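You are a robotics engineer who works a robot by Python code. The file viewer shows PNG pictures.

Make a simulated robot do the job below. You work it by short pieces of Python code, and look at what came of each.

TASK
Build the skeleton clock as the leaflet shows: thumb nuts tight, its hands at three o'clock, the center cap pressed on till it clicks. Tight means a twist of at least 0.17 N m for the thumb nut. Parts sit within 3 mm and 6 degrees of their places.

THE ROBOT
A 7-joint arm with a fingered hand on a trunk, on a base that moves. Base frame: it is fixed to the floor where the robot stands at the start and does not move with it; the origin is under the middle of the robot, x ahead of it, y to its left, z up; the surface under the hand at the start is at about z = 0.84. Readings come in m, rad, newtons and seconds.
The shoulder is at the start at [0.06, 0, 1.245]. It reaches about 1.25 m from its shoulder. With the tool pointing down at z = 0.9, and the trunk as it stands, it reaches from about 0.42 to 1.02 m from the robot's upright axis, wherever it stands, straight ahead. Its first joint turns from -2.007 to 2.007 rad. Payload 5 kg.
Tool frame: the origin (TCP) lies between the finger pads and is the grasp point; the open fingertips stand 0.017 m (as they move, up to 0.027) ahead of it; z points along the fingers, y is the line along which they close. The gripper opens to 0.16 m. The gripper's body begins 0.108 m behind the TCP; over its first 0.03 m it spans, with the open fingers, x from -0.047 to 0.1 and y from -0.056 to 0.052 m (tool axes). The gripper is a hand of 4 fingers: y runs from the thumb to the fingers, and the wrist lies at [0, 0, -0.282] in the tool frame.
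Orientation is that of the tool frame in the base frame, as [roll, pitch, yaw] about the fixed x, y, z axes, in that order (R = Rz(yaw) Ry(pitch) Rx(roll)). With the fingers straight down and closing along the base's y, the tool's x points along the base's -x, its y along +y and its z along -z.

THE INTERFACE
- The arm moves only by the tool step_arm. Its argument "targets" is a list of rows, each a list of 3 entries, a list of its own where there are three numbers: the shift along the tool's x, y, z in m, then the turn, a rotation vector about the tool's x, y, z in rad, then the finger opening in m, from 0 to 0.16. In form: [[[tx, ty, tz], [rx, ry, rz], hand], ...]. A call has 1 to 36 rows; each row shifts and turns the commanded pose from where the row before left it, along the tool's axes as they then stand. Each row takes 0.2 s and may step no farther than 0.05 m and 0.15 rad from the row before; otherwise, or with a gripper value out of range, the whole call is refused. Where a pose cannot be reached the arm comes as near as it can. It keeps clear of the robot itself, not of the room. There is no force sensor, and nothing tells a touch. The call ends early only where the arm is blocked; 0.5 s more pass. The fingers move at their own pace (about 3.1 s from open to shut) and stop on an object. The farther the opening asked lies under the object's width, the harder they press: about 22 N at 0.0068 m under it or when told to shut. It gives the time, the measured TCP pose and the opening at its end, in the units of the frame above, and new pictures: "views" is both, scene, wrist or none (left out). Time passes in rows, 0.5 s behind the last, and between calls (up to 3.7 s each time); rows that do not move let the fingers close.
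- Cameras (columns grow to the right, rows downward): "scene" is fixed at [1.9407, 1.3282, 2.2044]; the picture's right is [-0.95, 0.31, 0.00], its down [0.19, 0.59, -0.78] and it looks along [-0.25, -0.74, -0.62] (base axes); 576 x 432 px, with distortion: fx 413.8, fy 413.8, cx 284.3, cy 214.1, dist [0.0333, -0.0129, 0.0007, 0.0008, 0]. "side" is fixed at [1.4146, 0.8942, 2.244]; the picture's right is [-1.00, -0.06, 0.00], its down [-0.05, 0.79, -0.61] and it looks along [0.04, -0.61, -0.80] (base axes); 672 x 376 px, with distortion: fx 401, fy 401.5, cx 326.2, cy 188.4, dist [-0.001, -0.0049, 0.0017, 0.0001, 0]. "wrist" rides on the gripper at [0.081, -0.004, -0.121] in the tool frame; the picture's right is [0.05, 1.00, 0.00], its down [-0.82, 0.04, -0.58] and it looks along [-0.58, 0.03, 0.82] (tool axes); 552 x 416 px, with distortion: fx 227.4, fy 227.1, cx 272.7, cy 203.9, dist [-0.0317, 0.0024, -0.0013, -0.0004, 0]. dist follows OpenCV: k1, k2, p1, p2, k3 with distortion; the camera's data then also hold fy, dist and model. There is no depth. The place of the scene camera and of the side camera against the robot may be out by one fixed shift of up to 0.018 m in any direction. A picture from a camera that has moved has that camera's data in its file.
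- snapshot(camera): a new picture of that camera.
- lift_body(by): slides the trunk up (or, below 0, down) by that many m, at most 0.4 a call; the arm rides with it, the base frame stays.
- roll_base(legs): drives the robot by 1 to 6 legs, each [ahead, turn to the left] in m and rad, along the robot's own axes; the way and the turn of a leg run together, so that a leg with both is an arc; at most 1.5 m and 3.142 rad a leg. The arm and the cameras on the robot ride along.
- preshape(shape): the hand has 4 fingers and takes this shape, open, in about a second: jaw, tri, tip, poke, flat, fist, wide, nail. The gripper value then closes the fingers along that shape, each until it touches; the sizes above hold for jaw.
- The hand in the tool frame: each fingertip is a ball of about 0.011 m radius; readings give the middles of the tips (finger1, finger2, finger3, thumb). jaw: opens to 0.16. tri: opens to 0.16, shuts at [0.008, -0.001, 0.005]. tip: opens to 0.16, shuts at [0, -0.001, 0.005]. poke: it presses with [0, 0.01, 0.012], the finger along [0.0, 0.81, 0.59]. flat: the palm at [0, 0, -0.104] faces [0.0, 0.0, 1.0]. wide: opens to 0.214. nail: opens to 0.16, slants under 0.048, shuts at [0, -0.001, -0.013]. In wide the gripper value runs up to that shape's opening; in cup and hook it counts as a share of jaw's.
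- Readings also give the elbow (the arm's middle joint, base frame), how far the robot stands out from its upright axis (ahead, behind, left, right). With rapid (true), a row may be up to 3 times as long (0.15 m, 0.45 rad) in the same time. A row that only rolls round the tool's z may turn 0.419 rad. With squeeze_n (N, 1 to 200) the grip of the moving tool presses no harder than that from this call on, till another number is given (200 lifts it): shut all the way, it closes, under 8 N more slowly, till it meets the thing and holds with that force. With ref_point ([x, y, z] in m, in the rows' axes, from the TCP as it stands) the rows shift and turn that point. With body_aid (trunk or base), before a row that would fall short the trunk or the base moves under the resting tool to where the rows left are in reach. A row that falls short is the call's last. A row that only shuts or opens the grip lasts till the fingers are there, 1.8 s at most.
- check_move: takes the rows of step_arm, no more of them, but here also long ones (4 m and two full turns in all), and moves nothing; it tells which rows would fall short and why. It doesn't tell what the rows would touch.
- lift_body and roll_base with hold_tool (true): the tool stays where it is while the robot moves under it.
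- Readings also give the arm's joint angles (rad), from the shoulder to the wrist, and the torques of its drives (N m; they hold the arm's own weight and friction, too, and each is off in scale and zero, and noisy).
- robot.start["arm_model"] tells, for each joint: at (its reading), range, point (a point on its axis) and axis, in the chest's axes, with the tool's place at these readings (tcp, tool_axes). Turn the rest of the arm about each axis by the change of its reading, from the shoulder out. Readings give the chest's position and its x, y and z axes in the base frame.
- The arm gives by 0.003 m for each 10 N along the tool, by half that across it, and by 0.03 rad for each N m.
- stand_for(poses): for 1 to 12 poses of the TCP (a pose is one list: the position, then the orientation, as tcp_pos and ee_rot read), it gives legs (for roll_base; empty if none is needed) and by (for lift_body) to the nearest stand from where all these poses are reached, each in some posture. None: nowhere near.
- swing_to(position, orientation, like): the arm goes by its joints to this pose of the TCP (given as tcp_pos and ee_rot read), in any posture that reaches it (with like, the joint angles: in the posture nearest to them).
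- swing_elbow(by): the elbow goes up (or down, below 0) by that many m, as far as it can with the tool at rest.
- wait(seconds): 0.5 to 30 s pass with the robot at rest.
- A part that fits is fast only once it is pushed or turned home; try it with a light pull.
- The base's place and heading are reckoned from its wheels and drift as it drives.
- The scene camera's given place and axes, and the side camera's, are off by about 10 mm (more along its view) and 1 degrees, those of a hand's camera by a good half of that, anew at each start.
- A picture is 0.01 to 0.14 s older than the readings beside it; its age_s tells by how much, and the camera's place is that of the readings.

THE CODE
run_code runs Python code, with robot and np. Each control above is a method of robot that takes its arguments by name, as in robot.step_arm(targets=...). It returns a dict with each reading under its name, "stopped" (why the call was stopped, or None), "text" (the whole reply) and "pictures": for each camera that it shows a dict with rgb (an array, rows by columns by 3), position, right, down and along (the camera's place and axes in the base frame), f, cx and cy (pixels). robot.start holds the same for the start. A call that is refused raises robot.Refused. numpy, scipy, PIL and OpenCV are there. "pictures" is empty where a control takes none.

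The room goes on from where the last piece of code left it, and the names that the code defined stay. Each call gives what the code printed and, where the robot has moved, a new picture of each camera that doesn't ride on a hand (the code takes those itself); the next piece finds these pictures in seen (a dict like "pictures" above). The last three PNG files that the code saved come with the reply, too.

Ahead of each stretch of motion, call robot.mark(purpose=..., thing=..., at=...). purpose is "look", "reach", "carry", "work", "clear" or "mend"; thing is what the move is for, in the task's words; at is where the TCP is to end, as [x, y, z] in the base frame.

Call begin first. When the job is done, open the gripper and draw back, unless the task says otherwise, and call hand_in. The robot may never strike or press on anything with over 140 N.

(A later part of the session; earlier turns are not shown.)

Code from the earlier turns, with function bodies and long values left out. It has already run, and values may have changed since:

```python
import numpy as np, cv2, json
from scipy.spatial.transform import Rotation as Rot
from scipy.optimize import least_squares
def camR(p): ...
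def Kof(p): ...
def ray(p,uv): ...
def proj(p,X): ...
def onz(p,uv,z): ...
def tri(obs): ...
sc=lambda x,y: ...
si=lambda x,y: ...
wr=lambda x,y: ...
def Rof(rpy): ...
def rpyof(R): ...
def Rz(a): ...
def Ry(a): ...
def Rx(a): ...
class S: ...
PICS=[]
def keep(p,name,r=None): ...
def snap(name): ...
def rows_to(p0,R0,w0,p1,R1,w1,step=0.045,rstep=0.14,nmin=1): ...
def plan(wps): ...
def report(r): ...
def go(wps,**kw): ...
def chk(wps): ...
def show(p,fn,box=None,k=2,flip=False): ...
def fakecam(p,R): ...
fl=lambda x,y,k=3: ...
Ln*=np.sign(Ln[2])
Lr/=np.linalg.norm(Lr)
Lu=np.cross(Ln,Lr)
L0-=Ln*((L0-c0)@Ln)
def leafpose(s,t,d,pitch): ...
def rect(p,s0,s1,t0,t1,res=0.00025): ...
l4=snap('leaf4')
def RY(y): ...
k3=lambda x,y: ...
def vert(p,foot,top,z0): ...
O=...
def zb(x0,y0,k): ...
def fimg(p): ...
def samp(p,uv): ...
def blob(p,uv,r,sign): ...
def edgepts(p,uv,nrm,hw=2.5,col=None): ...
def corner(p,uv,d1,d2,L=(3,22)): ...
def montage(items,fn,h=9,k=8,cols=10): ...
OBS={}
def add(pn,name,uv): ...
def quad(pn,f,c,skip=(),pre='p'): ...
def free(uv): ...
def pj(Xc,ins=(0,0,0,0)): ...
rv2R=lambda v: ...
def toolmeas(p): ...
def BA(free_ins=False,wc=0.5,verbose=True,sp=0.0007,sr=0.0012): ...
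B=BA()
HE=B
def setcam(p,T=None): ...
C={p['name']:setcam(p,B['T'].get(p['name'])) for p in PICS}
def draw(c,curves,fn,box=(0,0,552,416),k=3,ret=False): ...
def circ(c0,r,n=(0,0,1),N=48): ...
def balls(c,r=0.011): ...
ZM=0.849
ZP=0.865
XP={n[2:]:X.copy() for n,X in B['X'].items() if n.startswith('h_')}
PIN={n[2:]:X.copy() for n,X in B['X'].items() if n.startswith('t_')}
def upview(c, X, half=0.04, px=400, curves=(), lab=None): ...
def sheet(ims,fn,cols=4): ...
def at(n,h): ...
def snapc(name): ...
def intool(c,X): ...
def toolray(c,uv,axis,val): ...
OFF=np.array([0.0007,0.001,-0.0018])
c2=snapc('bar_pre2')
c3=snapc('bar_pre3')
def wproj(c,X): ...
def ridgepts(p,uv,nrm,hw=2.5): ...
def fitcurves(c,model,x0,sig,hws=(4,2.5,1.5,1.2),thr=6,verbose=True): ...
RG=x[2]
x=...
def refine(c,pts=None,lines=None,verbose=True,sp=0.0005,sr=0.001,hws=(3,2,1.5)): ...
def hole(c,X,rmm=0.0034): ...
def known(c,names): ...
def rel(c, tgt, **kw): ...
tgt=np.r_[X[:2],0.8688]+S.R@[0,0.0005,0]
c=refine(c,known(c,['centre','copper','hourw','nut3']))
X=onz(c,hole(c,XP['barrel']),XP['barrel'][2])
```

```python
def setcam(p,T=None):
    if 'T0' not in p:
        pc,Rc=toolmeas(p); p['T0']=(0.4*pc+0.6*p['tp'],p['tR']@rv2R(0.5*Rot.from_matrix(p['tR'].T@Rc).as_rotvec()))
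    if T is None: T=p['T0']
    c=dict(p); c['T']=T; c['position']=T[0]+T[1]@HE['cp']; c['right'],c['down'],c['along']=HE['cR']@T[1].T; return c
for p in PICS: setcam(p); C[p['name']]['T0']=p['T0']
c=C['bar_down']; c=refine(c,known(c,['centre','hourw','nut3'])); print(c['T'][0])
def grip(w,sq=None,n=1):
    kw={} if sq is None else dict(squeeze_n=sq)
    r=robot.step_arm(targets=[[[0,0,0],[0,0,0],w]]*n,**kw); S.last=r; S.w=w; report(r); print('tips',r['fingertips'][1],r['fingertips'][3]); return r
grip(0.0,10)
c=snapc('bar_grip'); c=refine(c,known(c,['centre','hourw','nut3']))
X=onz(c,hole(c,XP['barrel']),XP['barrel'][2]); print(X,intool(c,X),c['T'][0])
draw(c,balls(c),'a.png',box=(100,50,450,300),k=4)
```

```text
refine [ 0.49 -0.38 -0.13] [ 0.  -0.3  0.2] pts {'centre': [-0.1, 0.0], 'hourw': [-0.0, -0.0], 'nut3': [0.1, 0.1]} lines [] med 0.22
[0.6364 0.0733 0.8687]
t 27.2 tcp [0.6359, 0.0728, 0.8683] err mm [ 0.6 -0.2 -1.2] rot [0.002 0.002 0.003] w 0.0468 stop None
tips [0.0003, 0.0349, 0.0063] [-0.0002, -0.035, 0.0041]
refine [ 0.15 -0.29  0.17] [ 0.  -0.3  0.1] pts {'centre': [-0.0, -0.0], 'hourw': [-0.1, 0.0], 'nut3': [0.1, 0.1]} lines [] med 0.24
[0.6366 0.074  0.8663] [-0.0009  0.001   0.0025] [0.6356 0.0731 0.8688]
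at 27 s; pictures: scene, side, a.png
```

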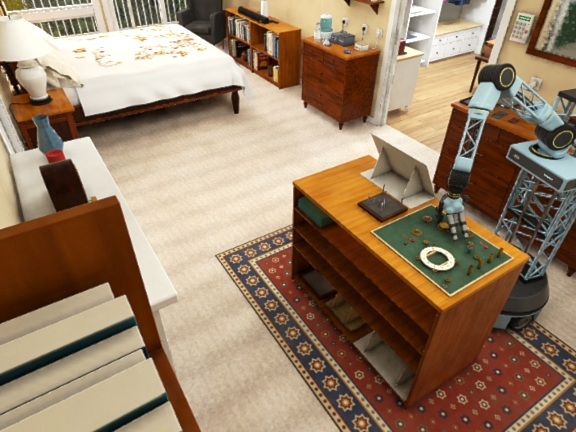

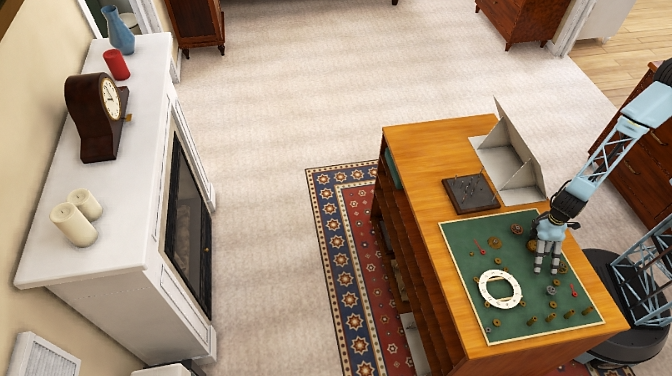

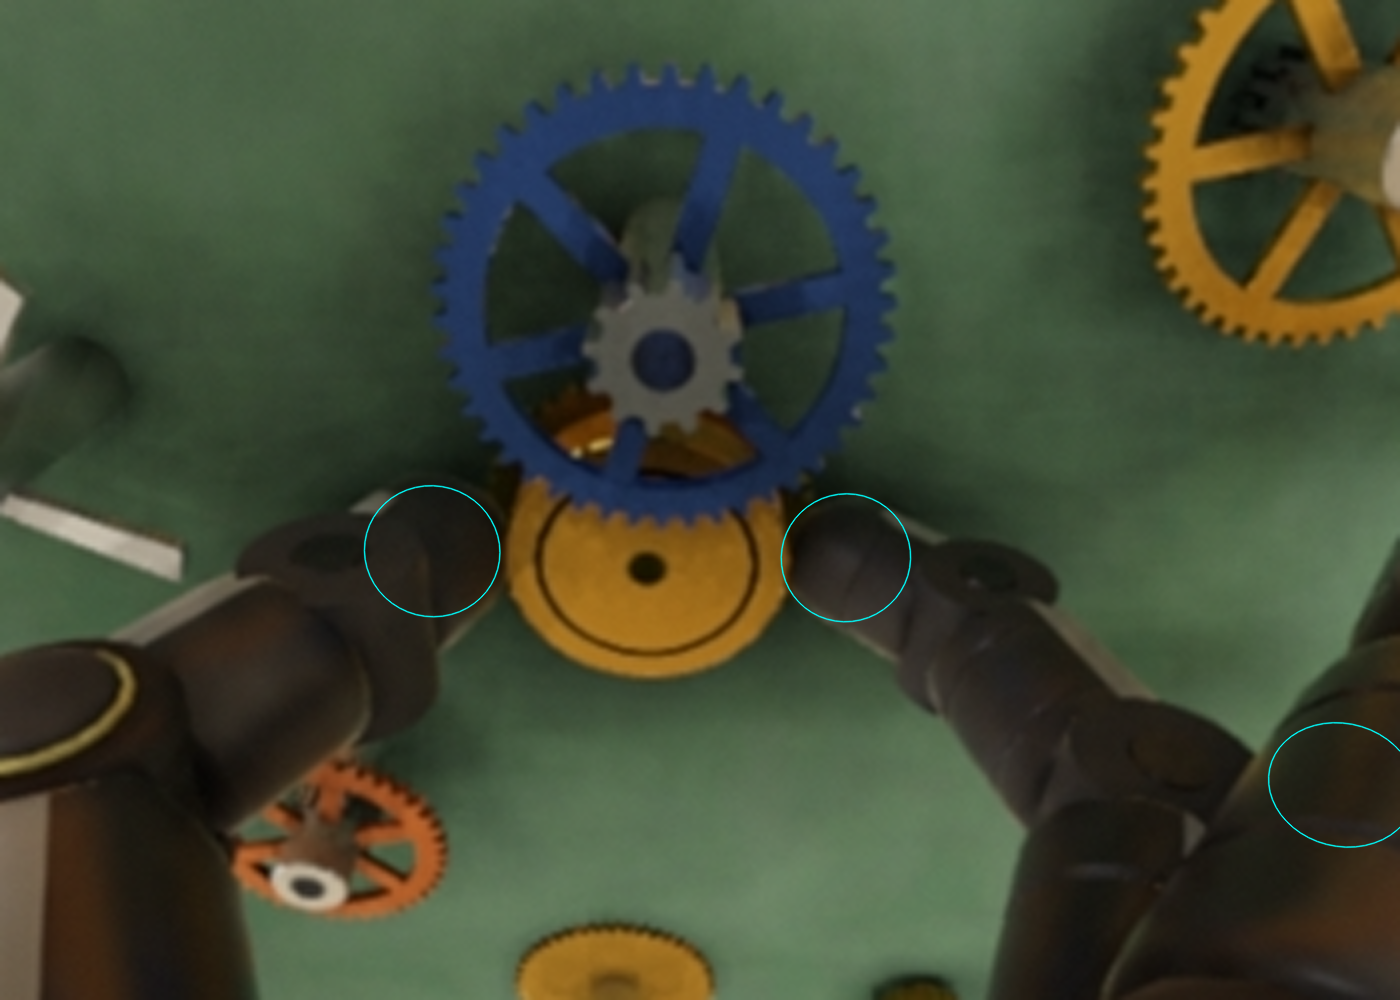

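```python
z4=zb(100,50,4)
for n,xy,x in [('thDIP',(322,553),0.014),('f2DIP',(987,573),0.0125),('f2PIP',(1175,755),0.0135)]: print(n,toolray(c,z4(*xy),0,x))
print('thPIP',toolray(c,z4(22,705),0,0.017))
TH=0.254; CU=np.array([np.cos(TH),np.sin(TH),0]); CV=np.array([-np.sin(TH),np.cos(TH),0])
for n,X in PIN.items(): print(n,np.round(np.array([(X-PIN['ctr'])@CU,(X-PIN['ctr'])@CV,X[2]-ZP])*1e3,1))
# leaflet stand's supports
print(tri([(C['base1'],k3(864,108)),(C['base3'],wr(288,282)),(C['mat1'],k3(583,827))]),tri([(C['base1'],k3(1027,149)),(C['base3'],wr(308,141)),(C['mat1'],k3(619,741))]))
print(tri([(C['way2'],wr(481,490)),(C['leaf4'],proj(l4,L0+Lr*-0.008+Lu*0.30))]))
show(C['leaf4'],'a.png',k=2); show(C['leaf3'],'b.png',k=2)
```

```text
thDIP [ 0.014  -0.0432 -0.0199]
f2DIP [ 0.0125  0.0508 -0.0161]
f2PIP [ 0.0135  0.0617 -0.0541]
thPIP [ 0.017  -0.0623 -0.0559]
anchor [ 46.1 -28.6  41.6]
barrel [-36.5   0.2  15. ]
ctr [ 0.   0.  89.2]
esc [38.4 -0.4 41.1]
minute [  1.9 -34.9  50.9]
sBL [-55.8  67.7  67.9]
sBR [-55.5 -66.8  69.7]
sTL [71.6 49.6 68.3]
sTR [ 71.7 -49.2  68.7]
third [22.7 26.7 35.3]
(array([ 0.7077, -0.2077,  0.8418]), [array([-0.3, -0.2]), array([-0. , -0.6]), array([0.1, 0.3])]) (array([ 0.7003, -0.1229,  0.8428]), [array([-0.1, -0.2]), array([-0.1, -0.4]), array([0.2, 0.1])])
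(array([ 0.6637, -0.1348,  1.1063]), [array([-3. ,  3.3]), array([ 3.3, -3.1])])
at 27 s; pictures: a.png, b.png
```

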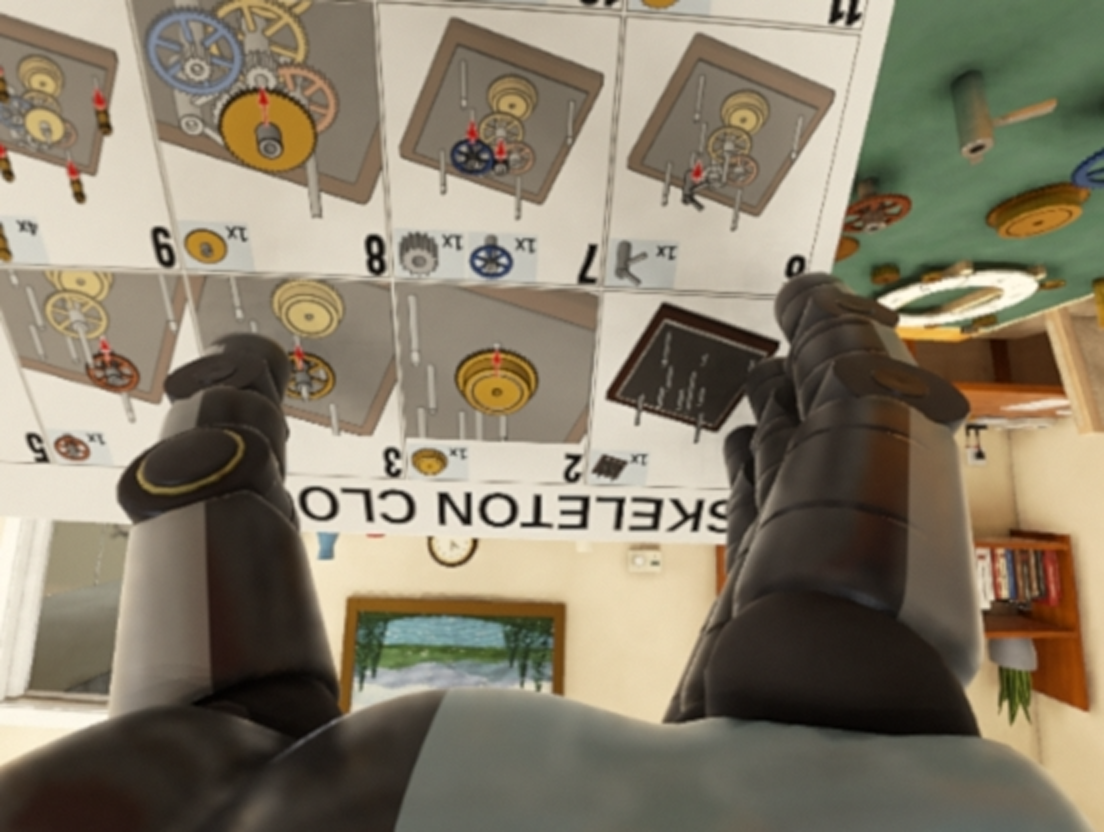

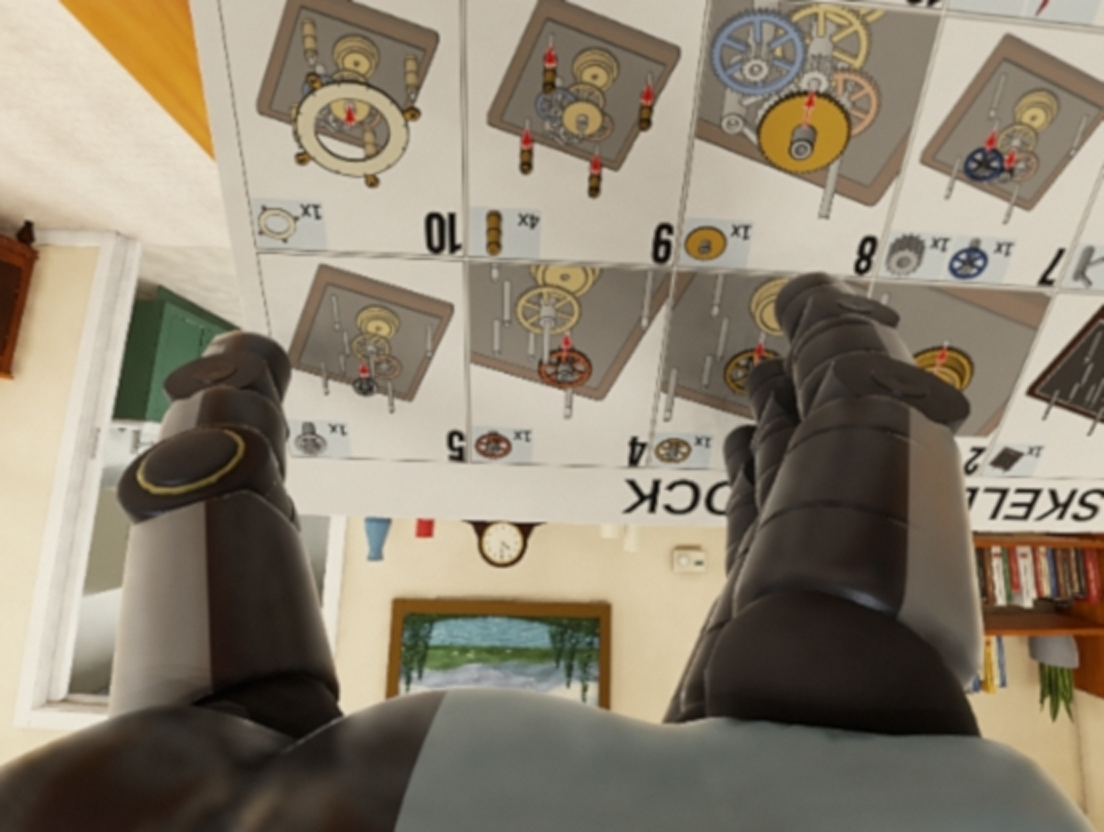

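```python
def handpts(w,shape='tip'):
    y=w/2+0.0115
    f2=[(0,y,0.0063,0.011),(0,y+np.interp(w,[0,.047,.066,.16],[.017,.016,.010,-.009]),np.interp(w,[0,.047,.16],[-.015,-.016,-.0245]),0.013),(0,np.interp(w,[0,.047,.066,.16],[.05,.062,.0635,.067]),-0.055,0.0145),(0,0.035,-0.108,0.016)]
    th=[(0,-y,0.0042,0.0125),(0,-y-np.interp(w,[0,.047,.066,.16],[.012,.009,.008,-.009]),-0.020,0.0145),(0,-np.interp(w,[0,.047,.066,.16],[.052,.0625,.068,.065]),-0.057,0.017),(0,-0.04,-0.108,0.018)]
    ch=[f2,th]
    for sx in(1,-1): ch.append([(sx*.03,0.125,-0.014,0.011),(sx*.03,0.102,-0.0376,0.013),(sx*.03,0.0756,-0.068,0.0145),(sx*.03,0.035,-0.108,0.016)])
    P=[];L=[]
    for nm,cn in zip(['f2','th','f1','f3'],ch):
        cn=np.array(cn)
        for i in range(len(cn)-1):
            for t in np.linspace(0,1,8): P.append(cn[i]*(1-t)+cn[i+1]*t); L.append(nm+str(i))
    for x in np.linspace(-0.032,0.085,8):
        for yy in np.linspace(-0.04,0.04,5):
            if x<0.04 or abs(yy)<0.03: P.append([x,yy,-0.123,0.016]); L.append('body')
    return np.array(P),L
WORLD={}
for n,X in PIN.items(): WORLD['pin_'+n]=[(X[0],X[1],0.003,ZP,X[2])]
GEO=dict(barrel=[(0.0295,0,0.003),(0.024,0,0.017)],centre=[(0.007,0,0.036),(0.028,0.018,0.022)],copper=[(0.007,0,0.038),(0.024,0.024,0.028)],esc=[(0.007,0,0.044),(0.018,0.030,0.034)],anchor=[(0.007,0,0.044),(0.032,0.030,0.034)],blue=[(0.009,0,0.052),(0.0275,0.038,0.041)],cannon=[(0.009,0,0.009)],hourw=[(0.0275,0,0.003),(0.007,0,0.015)],pil=[(0.008,0,0.054)],nut=[(0.012,0,0.013)],hhand=[(0.008,0,0.009)],mhand=[(0.008,0,0.009)],cap=[(0.007,0,0.01)])
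def put(n,xy,z0): WORLD[n]=[(xy[0],xy[1],r,z0+a_,z0+b_) for r,a_,b_ in GEO[n.rstrip('1234')]]
XP['pil4']=onz(C['start'],OBS[('start','h_pil4')],ZM+0.054); XP['cap']=tri([(C[p['name']],uv) for p,uv in O['cap']])[0]
for n in XP:
    if n[0]!='d': put(n,XP[n],ZM)
WORLD['dial']=[(0.815,0.276,0.08,ZM,0.868)]
LB=L0+[0,0.008,0.007]
def clear(p,R,w,skip=(),top=3,hp=None):
    H,L=hp or handpts(w); Q=np.array(p)+H[:,:3]@R.T; out=[]
    for n,cyls in WORLD.items():
        if n in skip: continue
        best=(9,'')
        for x,y,r,z0,z1 in cyls:
            dr=np.hypot(Q[:,0]-x,Q[:,1]-y)-r; dz=np.maximum(z0-Q[:,2],Q[:,2]-z1)
            d=np.hypot(np.clip(dr,0,None),np.clip(dz,0,None))+np.minimum(np.maximum(dr,dz),0)-H[:,3]
            if d.min()<best[0]: best=(d.min(),L[d.argmin()])
        out.append((round(best[0]*1e3,1),n,best[1]))
    q=(Q-LB)@np.array([Lr,Lu,Ln]).T; d=np.linalg.norm(q-np.clip(q,[-0.012,-0.02,-0.008],[0.41,0.305,0]),axis=1)-H[:,3]; out.append((round(d.min()*1e3,1),'leaflet',L[d.argmin()]))
    SP=np.array([np.array([0.7077,-0.2077,0.842])*(1-t)+np.array([0.64,-0.224,1.03])*t for t in np.linspace(0,1,30)])
    d=np.linalg.norm(Q[:,None]-SP[None],axis=2).min(1)-H[:,3]-0.002; out.append((round(d.min()*1e3,1),'strut',L[d.argmin()]))
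    return [(float(a_),b_,c_) for a_,b_,c_ in sorted(out)[:top]]
pB=np.r_[PIN['barrel'][:2],ZP+0.0173+0.0025]
for yw in np.arange(-0.8,1.21,0.1): print(round(yw,1),clear(pB,RY(yw),0.047,skip=['barrel'],top=2),clear(pB,RY(yw),0.058,skip=['barrel'],top=1))
```

```text
-0.8 [(-1.1, 'pin_third', 'f21'), (4.5, 'pin_ctr', 'f20')] [(-2.8, 'pin_third', 'f20')]
-0.7 [(-6.9, 'pin_sTL', 'f30'), (1.8, 'pin_third', 'f21')] [(-6.9, 'pin_sTL', 'f30')]
-0.6 [(-10.9, 'pin_sTL', 'f30'), (5.9, 'pin_third', 'f20')] [(-10.9, 'pin_sTL', 'f30')]
-0.5 [(-0.4, 'pin_sTL', 'f30'), (10.5, 'pin_third', 'f20')] [(-0.4, 'pin_sTL', 'f30')]
-0.4 [(6.5, 'pin_sBR', 'th1'), (9.9, 'pin_sTL', 'f30')] [(6.1, 'pin_sBR', 'th1')]
-0.3 [(0.8, 'pin_sBR', 'th1'), (19.5, 'pin_barrel', 'th0')] [(-0.2, 'pin_sBR', 'th1')]
-0.2 [(-4.5, 'pin_sBR', 'th1'), (18.1, 'pin_sBL', 'f11')] [(-6.2, 'pin_sBR', 'th1')]
-0.1 [(-8.5, 'pin_sBR', 'th1'), (13.0, 'pin_sBL', 'f11')] [(-11.2, 'pin_sBR', 'th1')]
-0.0 [(-9.5, 'pin_sBR', 'th1'), (8.5, 'pin_sBL', 'f11')] [(-12.7, 'pin_sBR', 'th1')]
0.1 [(-6.9, 'pin_sBR', 'th1'), (5.7, 'pin_sBL', 'f11')] [(-9.1, 'pin_sBR', 'th1')]
0.2 [(-2.2, 'pin_sBR', 'th1'), (4.7, 'pin_sBL', 'f11')] [(-3.4, 'pin_sBR', 'th1')]
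0.3 [(0.8, 'pin_sBL', 'f21'), (3.4, 'pin_sBR', 'th1')] [(0.4, 'pin_sBL', 'f21')]
0.4 [(-4.1, 'pin_sBL', 'f21'), (9.2, 'pin_sBR', 'th1')] [(-4.8, 'pin_sBL', 'f21')]
0.5 [(-7.1, 'pin_sBL', 'f21'), (11.1, 'pin_minute', 'th1')] [(-8.0, 'pin_sBL', 'f21')]
0.6 [(-6.4, 'pin_sBL', 'f21'), (6.3, 'pin_minute', 'th1')] [(-7.3, 'pin_sBL', 'f21')]
0.7 [(-2.5, 'pin_sBL', 'f21'), (1.4, 'pin_minute', 'th1')] [(-3.1, 'pin_sBL', 'f21')]
0.8 [(-3.5, 'pin_minute', 'th1'), (2.7, 'pin_sBL', 'f21')] [(-3.1, 'pin_minute', 'th1')]
0.9 [(-8.4, 'pin_minute', 'th1'), (4.8, 'pin_sBL', 'f31')] [(-8.3, 'pin_minute', 'th1')]
1.0 [(-13.1, 'pin_minute', 'th1'), (6.4, 'pin_sBL', 'f31')] [(-13.4, 'pin_minute', 'th1')]
1.1 [(-15.4, 'pin_minute', 'th1'), (9.7, 'pin_ctr', 'th0')] [(-16.9, 'pin_minute', 'th1')]
1.2 [(-11.8, 'pin_minute', 'th1'), (6.4, 'pin_ctr', 'th0')] [(-11.9, 'pin_minute', 'th1')]
at 27 s; pictures: none, as the robot has not moved
```

```python
HELD=[]   # cylinders in the tool frame: (x,y,r,z0,z1)
def unocc(c,P,held=None,world=True,infl=0.0025,skip=()):
    o=c['position']; P=np.array(P).reshape(-1,3); D=P-o; Ln_=np.linalg.norm(D,axis=1); U=D/Ln_[:,None]
    H,_=handpts(c['width']); Q=c['T'][0]+H[:,:3]@c['T'][1].T-o; keepm=np.linalg.norm(Q,axis=1)>0.045; Q=Q[keepm]; rr=H[keepm,3]
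    t=U@Q.T; d2=(Q**2).sum(1)[None]-t**2
    ok=~((d2<(rr+infl)**2)&(t>0)&(t<Ln_[:,None])).any(1)
    uv=wproj(c,P); ok&=uv[:,1]<338
    def cyl(o,D,x,y,r,z0,z1):
        s=np.linspace(0,1,12)[None]; t0=(z0-o[2])/D[:,2]; t1=(z1-o[2])/D[:,2]; tt=t0[:,None]*(1-s)+t1[:,None]*s
        return ((np.hypot(o[0]+tt*D[:,:1]-x,o[1]+tt*D[:,1:2]-y)<r+infl)&(tt<0.985)&(tt>0)).any(1)
    for cy in (HELD if held is None else held): ok&=~cyl(HE['cp'],D@c['T'][1],*cy)
    if world:
        for n,cs in WORLD.items():
            if n in skip: continue
            for cy in cs: ok&=~cyl(o,D,*cy)
    return ok
def plate_edges(x,c,N=40):
    cx,cy,z,th,hu,hv=x; u=np.array([np.cos(th),np.sin(th),0]); v=np.array([-u[1],u[0],0]); o=np.array([cx,cy,z])
    K=[o-u*hu+v*hv,o+u*hu+v*hv,o+u*hu-v*hv,o-u*hu-v*hv]; t=np.linspace(0.03,0.97,N)[:,None]
    return [K[i]*(1-t)+K[(i+1)%4]*t for i in range(4)]
cs=[C['base1'],C['base2'],C['base3']]
MK={}
def pm(x,c):
    E=plate_edges(x,c)
    if c['name'] not in MK: MK[c['name']]=[unocc(c,P) for P in E]
    return [(P,'edge',m) for P,m in zip(E,MK[c['name']])]
PL=fitcurves(cs,pm,[0.8420,-0.178,ZP,TH,0.081,0.082],[.003,.003,.002,.02,.003,.003],hws=(2,1.5,1.2))
ZP=PL[2]; TH=PL[3]; CU=np.array([np.cos(TH),np.sin(TH),0]); CV=np.array([-np.sin(TH),np.cos(TH),0])
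print(((np.r_[PL[:2],0]-PIN['ctr'])@CU,(np.r_[PL[:2],0]-PIN['ctr'])@CV))
sheet([draw(cc,plate_edges(PL,cc)+[[X] for X in PIN.values()],None,box=(140,0,400,250),k=3,ret=True) for cc in cs[1:]],'a.png',2)
WORLD.pop('barrel')
W=[dict(p=S.p+[0.004,0,0.008],step=0.005),dict(p=S.p+[0.02,0,0.022],step=0.012),dict(p=[0.69,0.05,0.94],step=0.03),dict(p=[0.79,-0.08,0.985],R=RY(-0.3)),dict(p=[0.793,-0.19,0.985],R=RY(-0.42),step=0.035)]
p,R=S.p,S.R
for wp in W:
    for t in (0.5,1): print(clear(p+(np.array(wp['p'])-p)*t,wp.get('R',R),0.047,top=2))
    p=np.array(wp['p']);R=wp.get('R',R)
```

```text
fit [ 0.8415 -0.178   0.8647  0.2548  0.081   0.0817] sd [0.     0.     0.0001 0.0006 0.0001 0.    ] n [36, 34, 38, 40, 37, 33, 36, 10, 40, 33, 31, 34] med px 0.12
(np.float64(0.006735625508828348), np.float64(2.208695237929058e-05))
[(10.7, 'anchor', 'th0'), (21.0, 'centre', 'f10')]
[(13.1, 'anchor', 'th0'), (24.6, 'centre', 'f10')]
[(19.6, 'anchor', 'th0'), (20.1, 'copper', 'th0')]
[(15.4, 'copper', 'th0'), (26.5, 'anchor', 'th0')]
[(20.6, 'copper', 'th0'), (40.2, 'anchor', 'th0')]
[(36.3, 'copper', 'th0'), (62.6, 'anchor', 'th0')]
[(73.2, 'copper', 'f20'), (74.9, 'pin_sBL', 'th0')]
[(38.8, 'pin_sBL', 'th0'), (45.1, 'leaflet', 'body')]
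[(11.9, 'leaflet', 'body'), (48.6, 'pin_sBL', 'th0')]
[(0.5, 'leaflet', 'body'), (29.4, 'pin_ctr', 'f20')]
at 27 s; pictures: a.png
```

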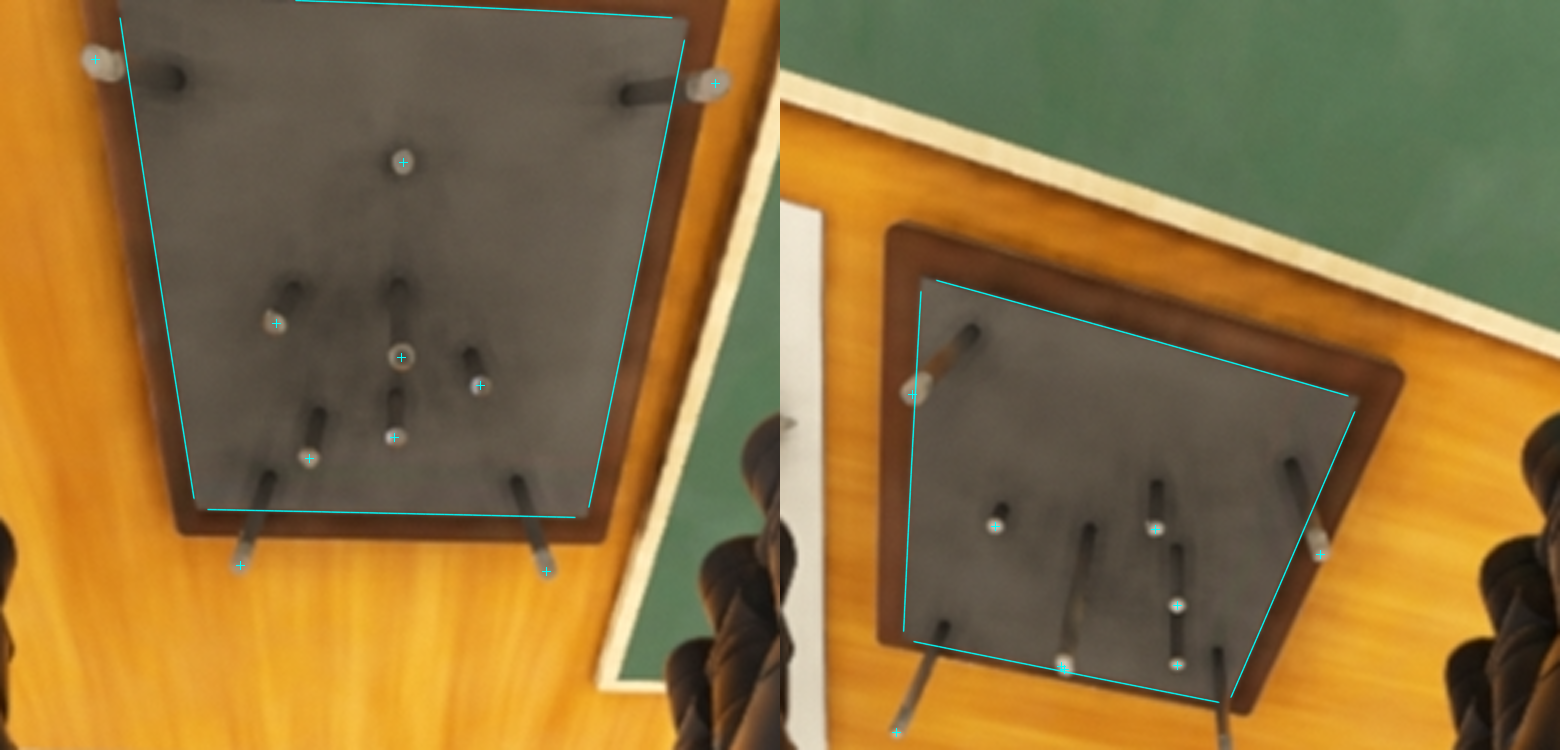

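```python
Q=np.array([X for n,X in B['X'].items() if n[0]=='L']); c0=Q.mean(0); Ln=np.linalg.svd(Q-c0)[2][2]; Ln*=np.sign(Ln[2]); Lr=np.cross([0,0,1],Ln); Lr/=np.linalg.norm(Lr); Lu=np.cross(Ln,Lr); print(Ln,Lr,Lu,np.std((Q-c0)@Ln))
def onleaf(c,uv):
    d=ray(c,uv); return c['position']+d*((c0-c['position'])@Ln)/(d@Ln)
LB=onleaf(C['leaf1'],fl(388,1073)); print(LB)
for pn,uv in [('way2',wr(481,490)),('way2',wr(20,503)),('leaf3',wr(330,515)),('leaf3',wr(700,527)),('leaf4',wr(330,527)),('leaf4',wr(700,543)),('leaf1',fl(1592,245))]:
    X=onleaf(C[pn],uv); print(pn,X,(X-LB)@np.array([Lr,Lu]).T)
bx=(540,150,672,300)
ims=[cv2.resize(P_side['rgb'][190:290,560:672],None,fx=7,fy=7,interpolation=cv2.INTER_CUBIC),cv2.resize(seen['side']['rgb'][180:280,500:612],None,fx=7,fy=7,interpolation=cv2.INTER_CUBIC)]
sheet(ims,'a.png',2)
```

```text
[-0.8428 -0.2     0.4998] [ 0.2309 -0.973   0.    ] [0.4863 0.1154 0.8661] 0.00018238236908298193
[ 0.5187 -0.1757  0.8514]
way2 [ 0.6587 -0.1319  1.105 ] [-0.0102  0.2927]
way2 [ 0.722  -0.4014  1.1038] [0.2666 0.2914]
leaf3 [ 0.75   -0.5186  1.1041] [0.387  0.2917]
leaf3 [ 0.7097 -0.3471  1.1048] [0.2109 0.2925]
leaf4 [ 0.7051 -0.3352  1.1018] [0.1983 0.2891]
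leaf4 [ 0.6656 -0.1624  1.1044] [0.021  0.2921]
leaf1 [ 0.7553 -0.541   1.1041] [0.41   0.2917]
at 27 s; pictures: a.png
```

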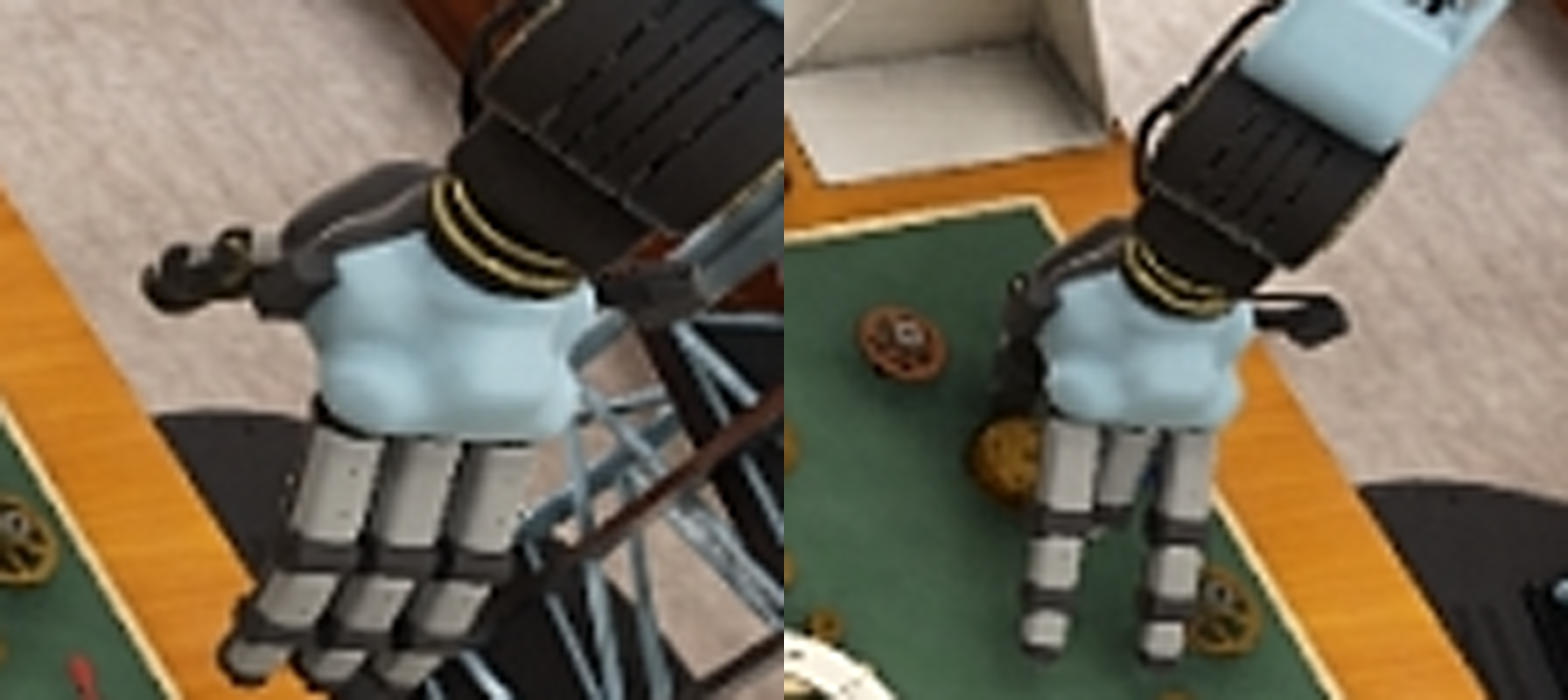

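```python
import inspect
_hp=handpts
def handpts(w,shape='tip'):
    H,L=_hp(w); k=[i for i in range(len(L)) if not(L[i]=='body' and H[i,0]>0.04)]
    return np.vstack([H[k],[[0.09,0.003,-0.137,0.023],[0.065,0,-0.15,0.015],[0,0,-0.16,0.055],[0,0,-0.22,0.045],[0,0,-0.282,0.06]]]),[L[i] for i in k]+['cam','cam','palm','wrist','wrist']
def clear(p,R,w,skip=(),top=3,hp=None):
    H,L=hp or handpts(w); Q=np.array(p)+H[:,:3]@R.T; out=[]
    for n,cyls in WORLD.items():
        if n in skip: continue
        best=(9,'')
        for x,y,r,z0,z1 in cyls:
            dr=np.hypot(Q[:,0]-x,Q[:,1]-y)-r; dz=np.maximum(z0-Q[:,2],Q[:,2]-z1)
            d=np.hypot(np.clip(dr,0,None),np.clip(dz,0,None))+np.minimum(np.maximum(dr,dz),0)-H[:,3]
            if d.min()<best[0]: best=(d.min(),L[d.argmin()])
        out.append((round(best[0]*1e3,1),n,best[1]))
    q=(Q-LB)@np.array([Lr,Lu,Ln]).T; d=np.linalg.norm(q-np.clip(q,[-0.011,-0.02,-0.006],[0.411,0.293,0]),axis=1)-H[:,3]; out.append((round(d.min()*1e3,1),'leaflet',L[d.argmin()]))
    SP=np.array([np.array([0.7077,-0.2077,0.842])*(1-t)+np.array([0.64,-0.224,1.03])*t for t in np.linspace(0,1,30)])
    d=np.linalg.norm(Q[:,None]-SP[None],axis=2).min(1)-H[:,3]-0.002; out.append((round(d.min()*1e3,1),'strut',L[d.argmin()]))
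    return [(float(a_),b_,c_) for a_,b_,c_ in sorted(out)[:top]]
def heldpts():
    P=[]
    for x,y,r,z0,z1 in HELD:
        for z in np.linspace(z0,z1,max(2,int((z1-z0)/0.006)+1)):
            for a_ in np.linspace(0,2*np.pi,24,endpoint=False): P.append([x+r*np.cos(a_),y+r*np.sin(a_),z,0])
    return np.array(P),['held']*len(P)
def pathclear(W,w=None,skip=(),hskip=()):
    from scipy.spatial.transform import Slerp
    p,R=S.p,S.R; w0=S.last['width'] if w is None else w; worst=9e9
    for wp in W:
        p1=np.array(wp.get('p',p));R1=wp.get('R',R); w1=wp.get('w',w0) or w0; rv=Rot.from_matrix(R.T@R1).as_rotvec(); res=[];rh=[]
        for t in np.linspace(0,1,max(3,int(np.linalg.norm(p1-p)/0.008),int(np.linalg.norm(rv)/0.06)))[1:]:
            pp=p+(p1-p)*t;RR=R@rv2R(rv*t)
            for ww in {w0,w1}: res+=clear(pp,RR,ww,skip,top=1)
            if HELD: rh+=clear(pp,RR,0,tuple(skip)+tuple(hskip),top=1,hp=heldpts())
        print(np.round(p1,3),min(res),min(rh) if rh else ''); worst=min(worst,min(res)[0],min(rh)[0] if rh else 9e9); p,R,w0=p1,R1,w1
    return worst
def hold(n,top):  # top: tool-frame position of the part's top centre
    H=max(b_ for r,a_,b_ in GEO[n.rstrip('1234')]); HELD[:]=[(top[0],top[1],r,top[2]+H-b_,top[2]+H-a_) for r,a_,b_ in GEO[n.rstrip('1234')]]
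hold('barrel',[-0.0009,0.001,0.0025])
W=[dict(p=S.p+[0.004,0,0.008],step=0.005),dict(p=S.p+[0.02,0,0.022],step=0.012),dict(p=[0.675,0.065,0.925],step=0.025),dict(p=[0.77,-0.06,0.968],R=RY(-0.35)),dict(p=[0.79,-0.187,0.966],R=RY(-0.42),step=0.035)]
pathclear(W)
```

```text
[0.639 0.073 0.877] (10.7, 'anchor', 'th0') (11.9, 'blue', 'held')
[0.655 0.073 0.891] (15.5, 'copper', 'th0') (10.2, 'blue', 'held')
[0.675 0.065 0.925] (16.2, 'copper', 'th0') (16.9, 'copper', 'held')
[ 0.77  -0.06   0.968] (26.5, 'copper', 'th0') (24.1, 'copper', 'held')
[ 0.79  -0.187  0.966] (17.0, 'leaflet', 'cam') (11.9, 'pin_ctr', 'held')
at 27 s; pictures: none, as the robot has not moved
```

```python
robot.mark(purpose='carry',thing='barrel',at=[0.7996,-0.1887,0.884])
go(W); c=snapc('bar_hover')
def baselines(c):
    return [(P,'edge',unocc(c,P)) for P in plate_edges(PL,c)]
c=refine(c,None,baselines(c))
print(c['T'][0])
draw(c,plate_edges(PL,c)+[[X] for X in PIN.values()],'a.png',box=(100,0,450,300),k=4)
```

```text
t 30.7 tcp [0.7911, -0.1845, 0.9638] err mm [ 1.1  2.5 -2.2] rot [0.    0.004 0.001] w 0.0431 stop None
refine [ 0.09 -0.55  0.14] [ 0.2 -0.8  1.5] pts {} lines [40, 20, 25, 40] med 0.23
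[ 0.7903 -0.1857  0.9644]
at 31 s; pictures: scene, side, a.png
```

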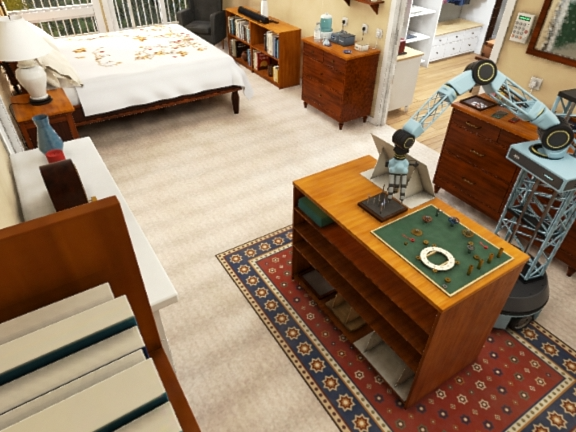

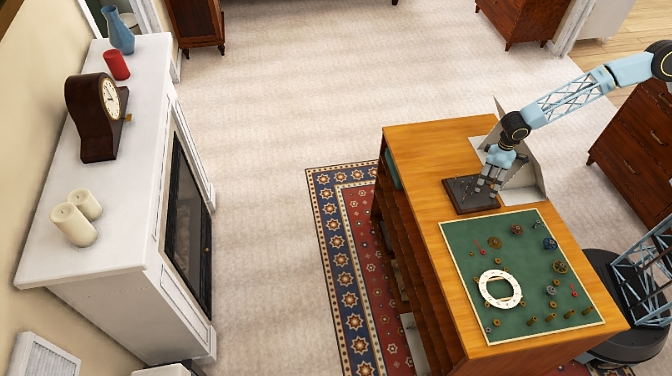

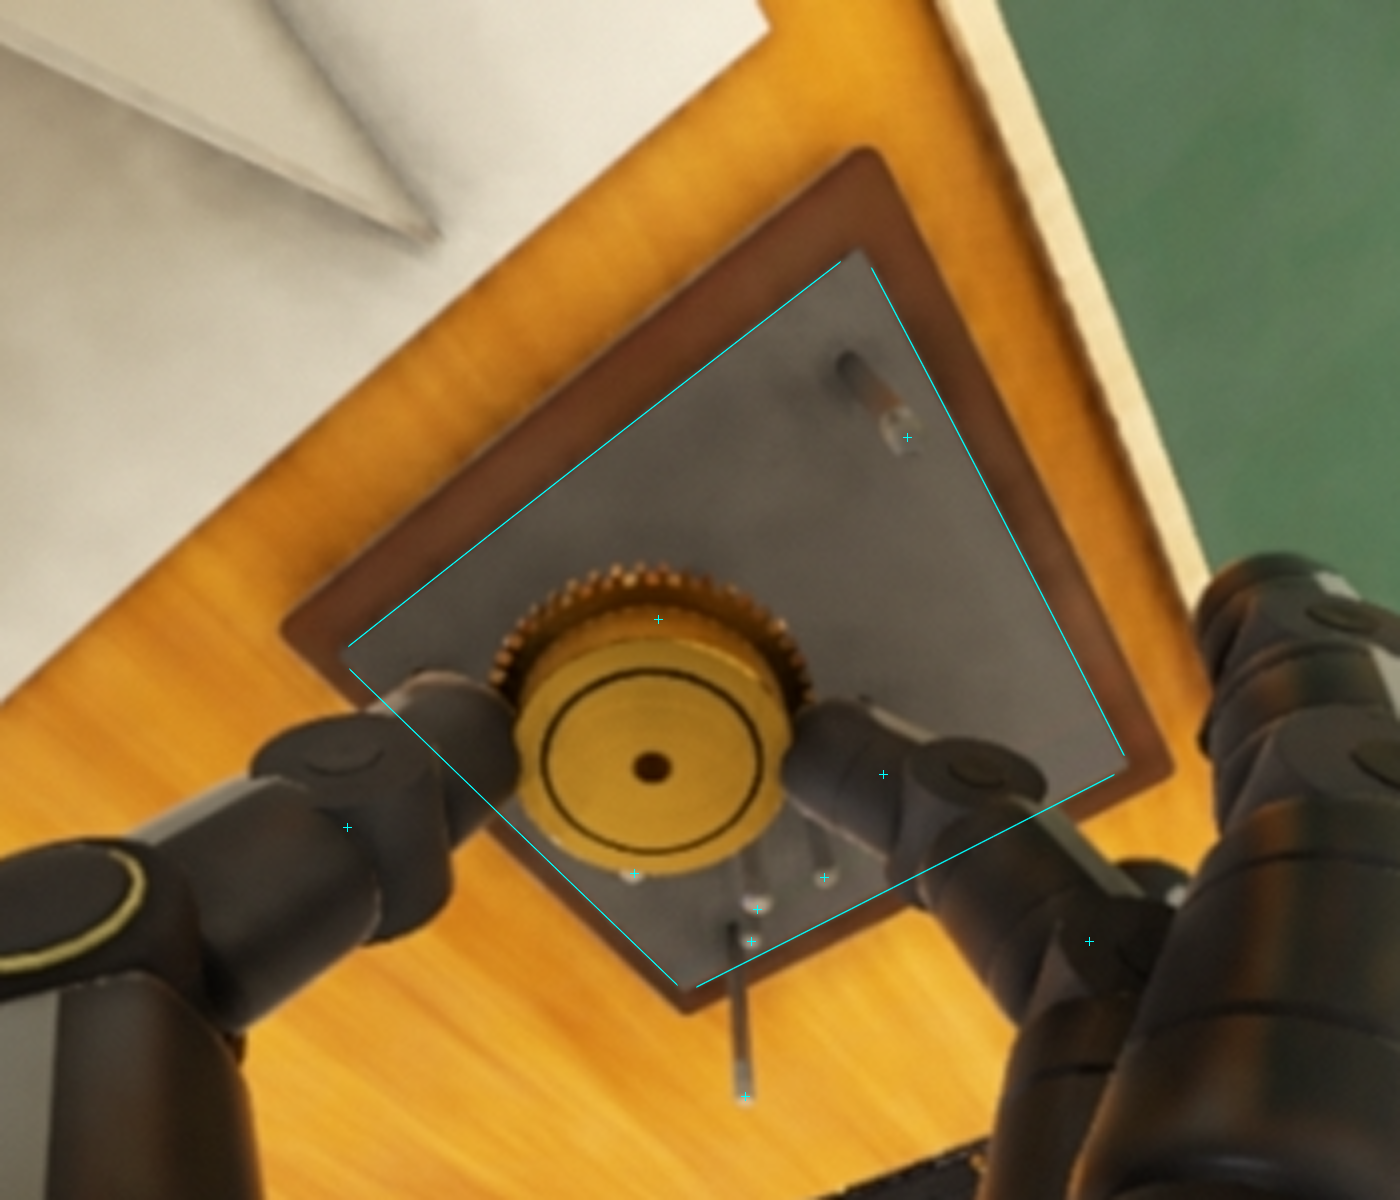

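```python
def tw(c,P): return c['T'][0]+np.array(P)@c['T'][1].T
def axis(x): 
    a_=np.array([x[3],x[4],1.]); return a_/np.linalg.norm(a_)   # tool frame, pointing down the bore
def barrel_model(c):
    def m(x):
        a_=axis(x); return [(tw(c,circ(x[:3],RG,a_,N=90)),'ridge',None),(tw(c,circ(x[:3],x[5],a_,N=16)),'edge',None)]
    return m
xb=fitcurves(c,barrel_model(c),[-0.001,0.002,0.0025,0,0,0.003],[.003,.003,.003,.1,.1,.001])
c0_=C['bar_grip']; xb0=fitcurves(c0_,lambda x:[(P,k,(lambda uv:uv[:,1]>183)) for P,k,m in barrel_model(c0_)(x)],[-0.001,0.001,0.0025,0,0,0.003],[.003,.003,.003,.1,.1,.001])
a_=axis(xb)
draw(c,[tw(c,circ(xb[:3],RG,a_)),tw(c,circ(xb[:3],0.024,a_)),tw(c,circ(xb[:3]+a_*0.0145,0.0295,a_)),tw(c,circ(xb[:3]+a_*0.017,0.0295,a_))],'a.png',box=(200,120,330,240),k=9)
draw(c0_,[tw(c0_,circ(xb0[:3]+axis(xb0)*h,r,axis(xb0))) for r,h in[(RG,0),(0.024,0),(.0295,.0145),(.0295,.017)]],'b.png',box=(200,120,330,240),k=9)
```

```text
fit [-0.0011  0.0019  0.003   0.0137 -0.0289  0.0032] sd [0.0002 0.     0.0003 0.0059 0.0057 0.0001] n [91, 17] med px 0.05
fit [-0.0009  0.001   0.0023  0.0056 -0.0005  0.0032] sd [0.0002 0.     0.0003 0.0089 0.0085 0.0001] n [57, 17] med px 0.05
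at 31 s; pictures: a.png, b.png
```

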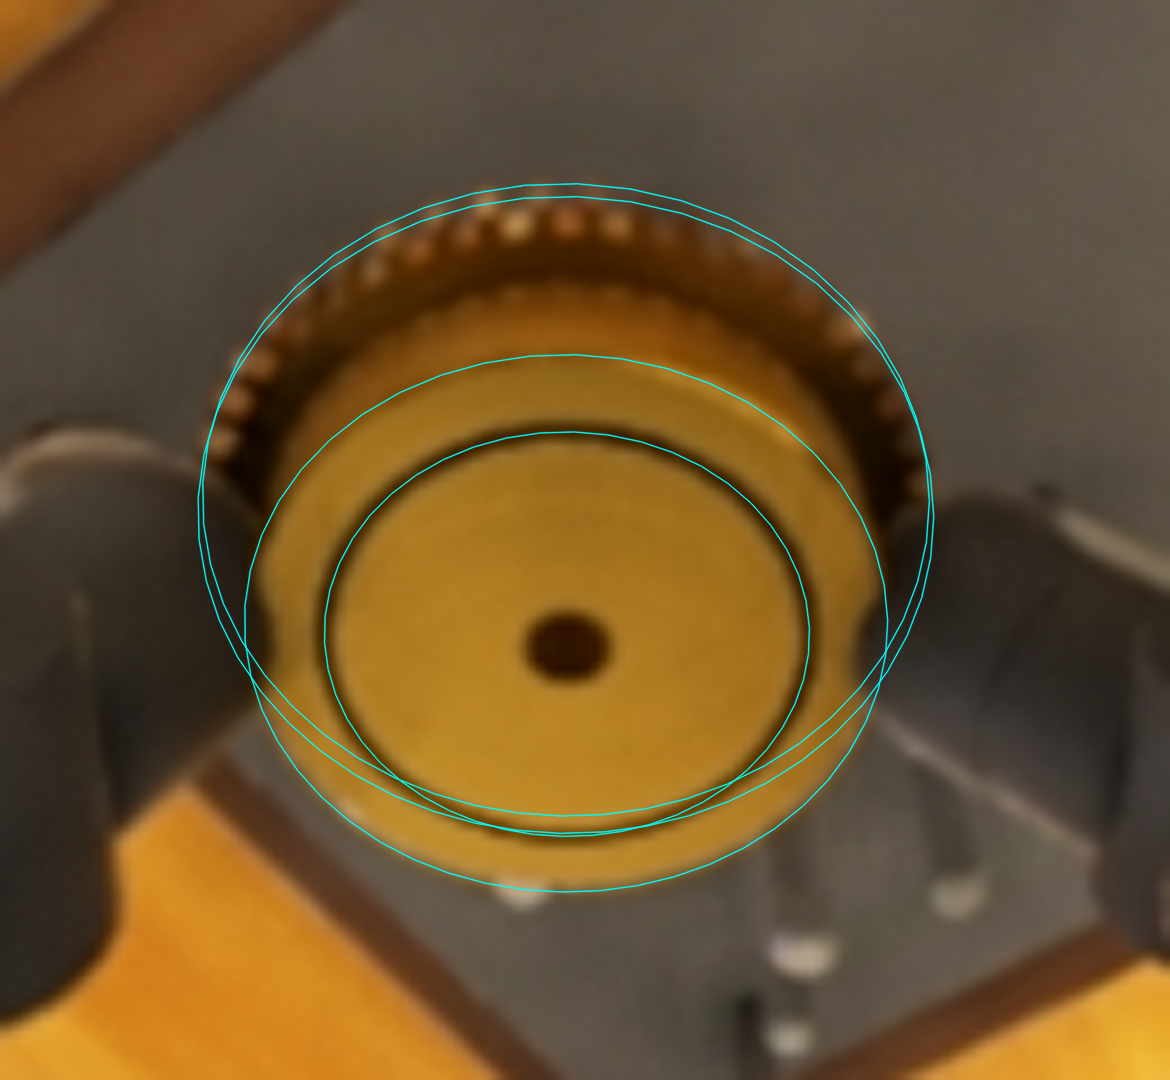

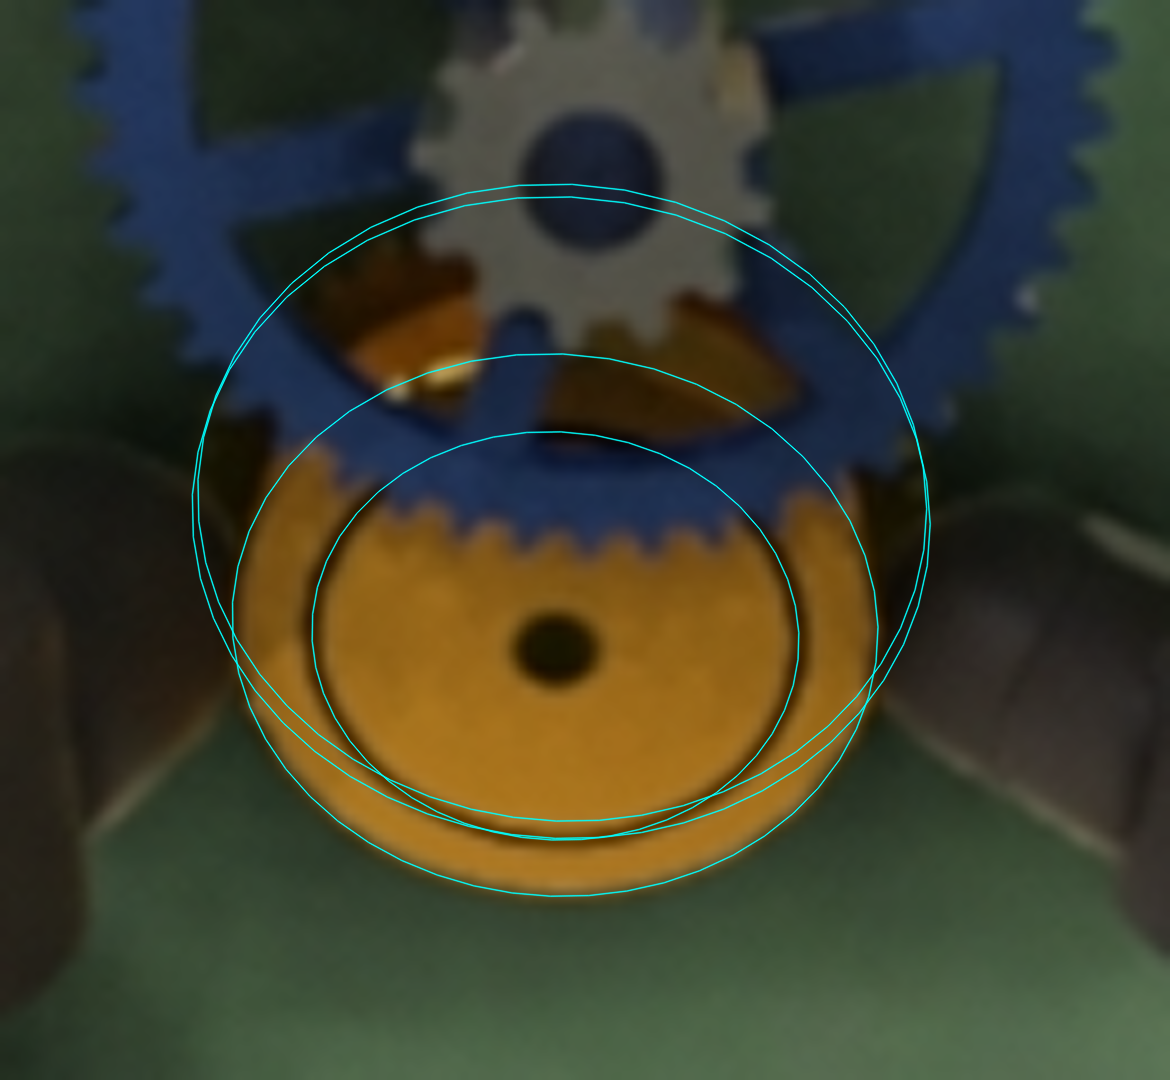

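```python
def aim(c,x,H,tgt,level=1.0,dyaw=0.0):
    """commanded pose that puts the held part's bottom centre on tgt with its axis upright"""
    p,R=c['T']; a_=axis(x); aw=R@a_; v=np.cross(aw,[0,0,-1.]); dR=Rz(dyaw)@rv2R(v*level)
    R1=dR@R; p1=np.array(tgt)-R1@(x[:3]+a_*H)
    return dict(p=S.p+(p1-p),R=dR@S.R)
def where(c,x,H,pin):
    b_=tw(c,x[:3]+axis(x)*H); t_=tw(c,x[:3]); aw=c['T'][1]@axis(x)
    print('bottom-pin mm',np.round((b_-pin)*1e3,2),'top-pin',np.round((t_-pin)[:2]*1e3,2),'tilt',np.round(aw[:2],3),'bottom above plate',round((b_[2]-ZP)*1e3,1)); return b_
hold('barrel',xb[:3])
A=aim(c,xb,0.0173,PIN['barrel']+[0,0,0.003])
W=[dict(p=A['p']+[-0.004,-0.001,0.025],R=A['R'],step=0.02),dict(p=A['p'],step=0.009)]
pathclear(W,hskip=['pin_barrel'])
go(W); c=snapc('bar_low'); c=refine(c,None,baselines(c))
xb=fitcurves(c,barrel_model(c),xb,[.003,.003,.003,.1,.1,.001]); where(c,xb,0.0173,PIN['barrel'])
draw(c,plate_edges(PL,c)+[[X] for X in PIN.values()],'a.png',box=(100,0,450,340),k=4)
```

```text
[ 0.793 -0.192  0.93 ] (18.0, 'leaflet', 'cam') (8.7, 'pin_ctr', 'held')
[ 0.797 -0.191  0.905] (10.1, 'pin_sTL', 'f30') (4.7, 'pin_ctr', 'held')
t 32.9 tcp [0.796, -0.1882, 0.9043] err mm [-1.4  3.1 -0.5] rot [-0.003  0.007  0.003] w 0.0431 stop None
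refine [ 0.04 -0.51 -0.67] [ 0.2 -0.5  0.9] pts {} lines [33, 12, 24, 40] med 0.34
fit [-0.0011  0.0019  0.0029  0.0148 -0.0285  0.0032] sd [0.0002 0.     0.0003 0.0059 0.0057 0.0001] n [91, 17] med px 0.05
bottom-pin mm [-2.24  1.13  3.43] top-pin [-2.18  1.17] tilt [-0.003 -0.002] bottom above plate 18.7
at 33 s; pictures: scene, side, a.png
```

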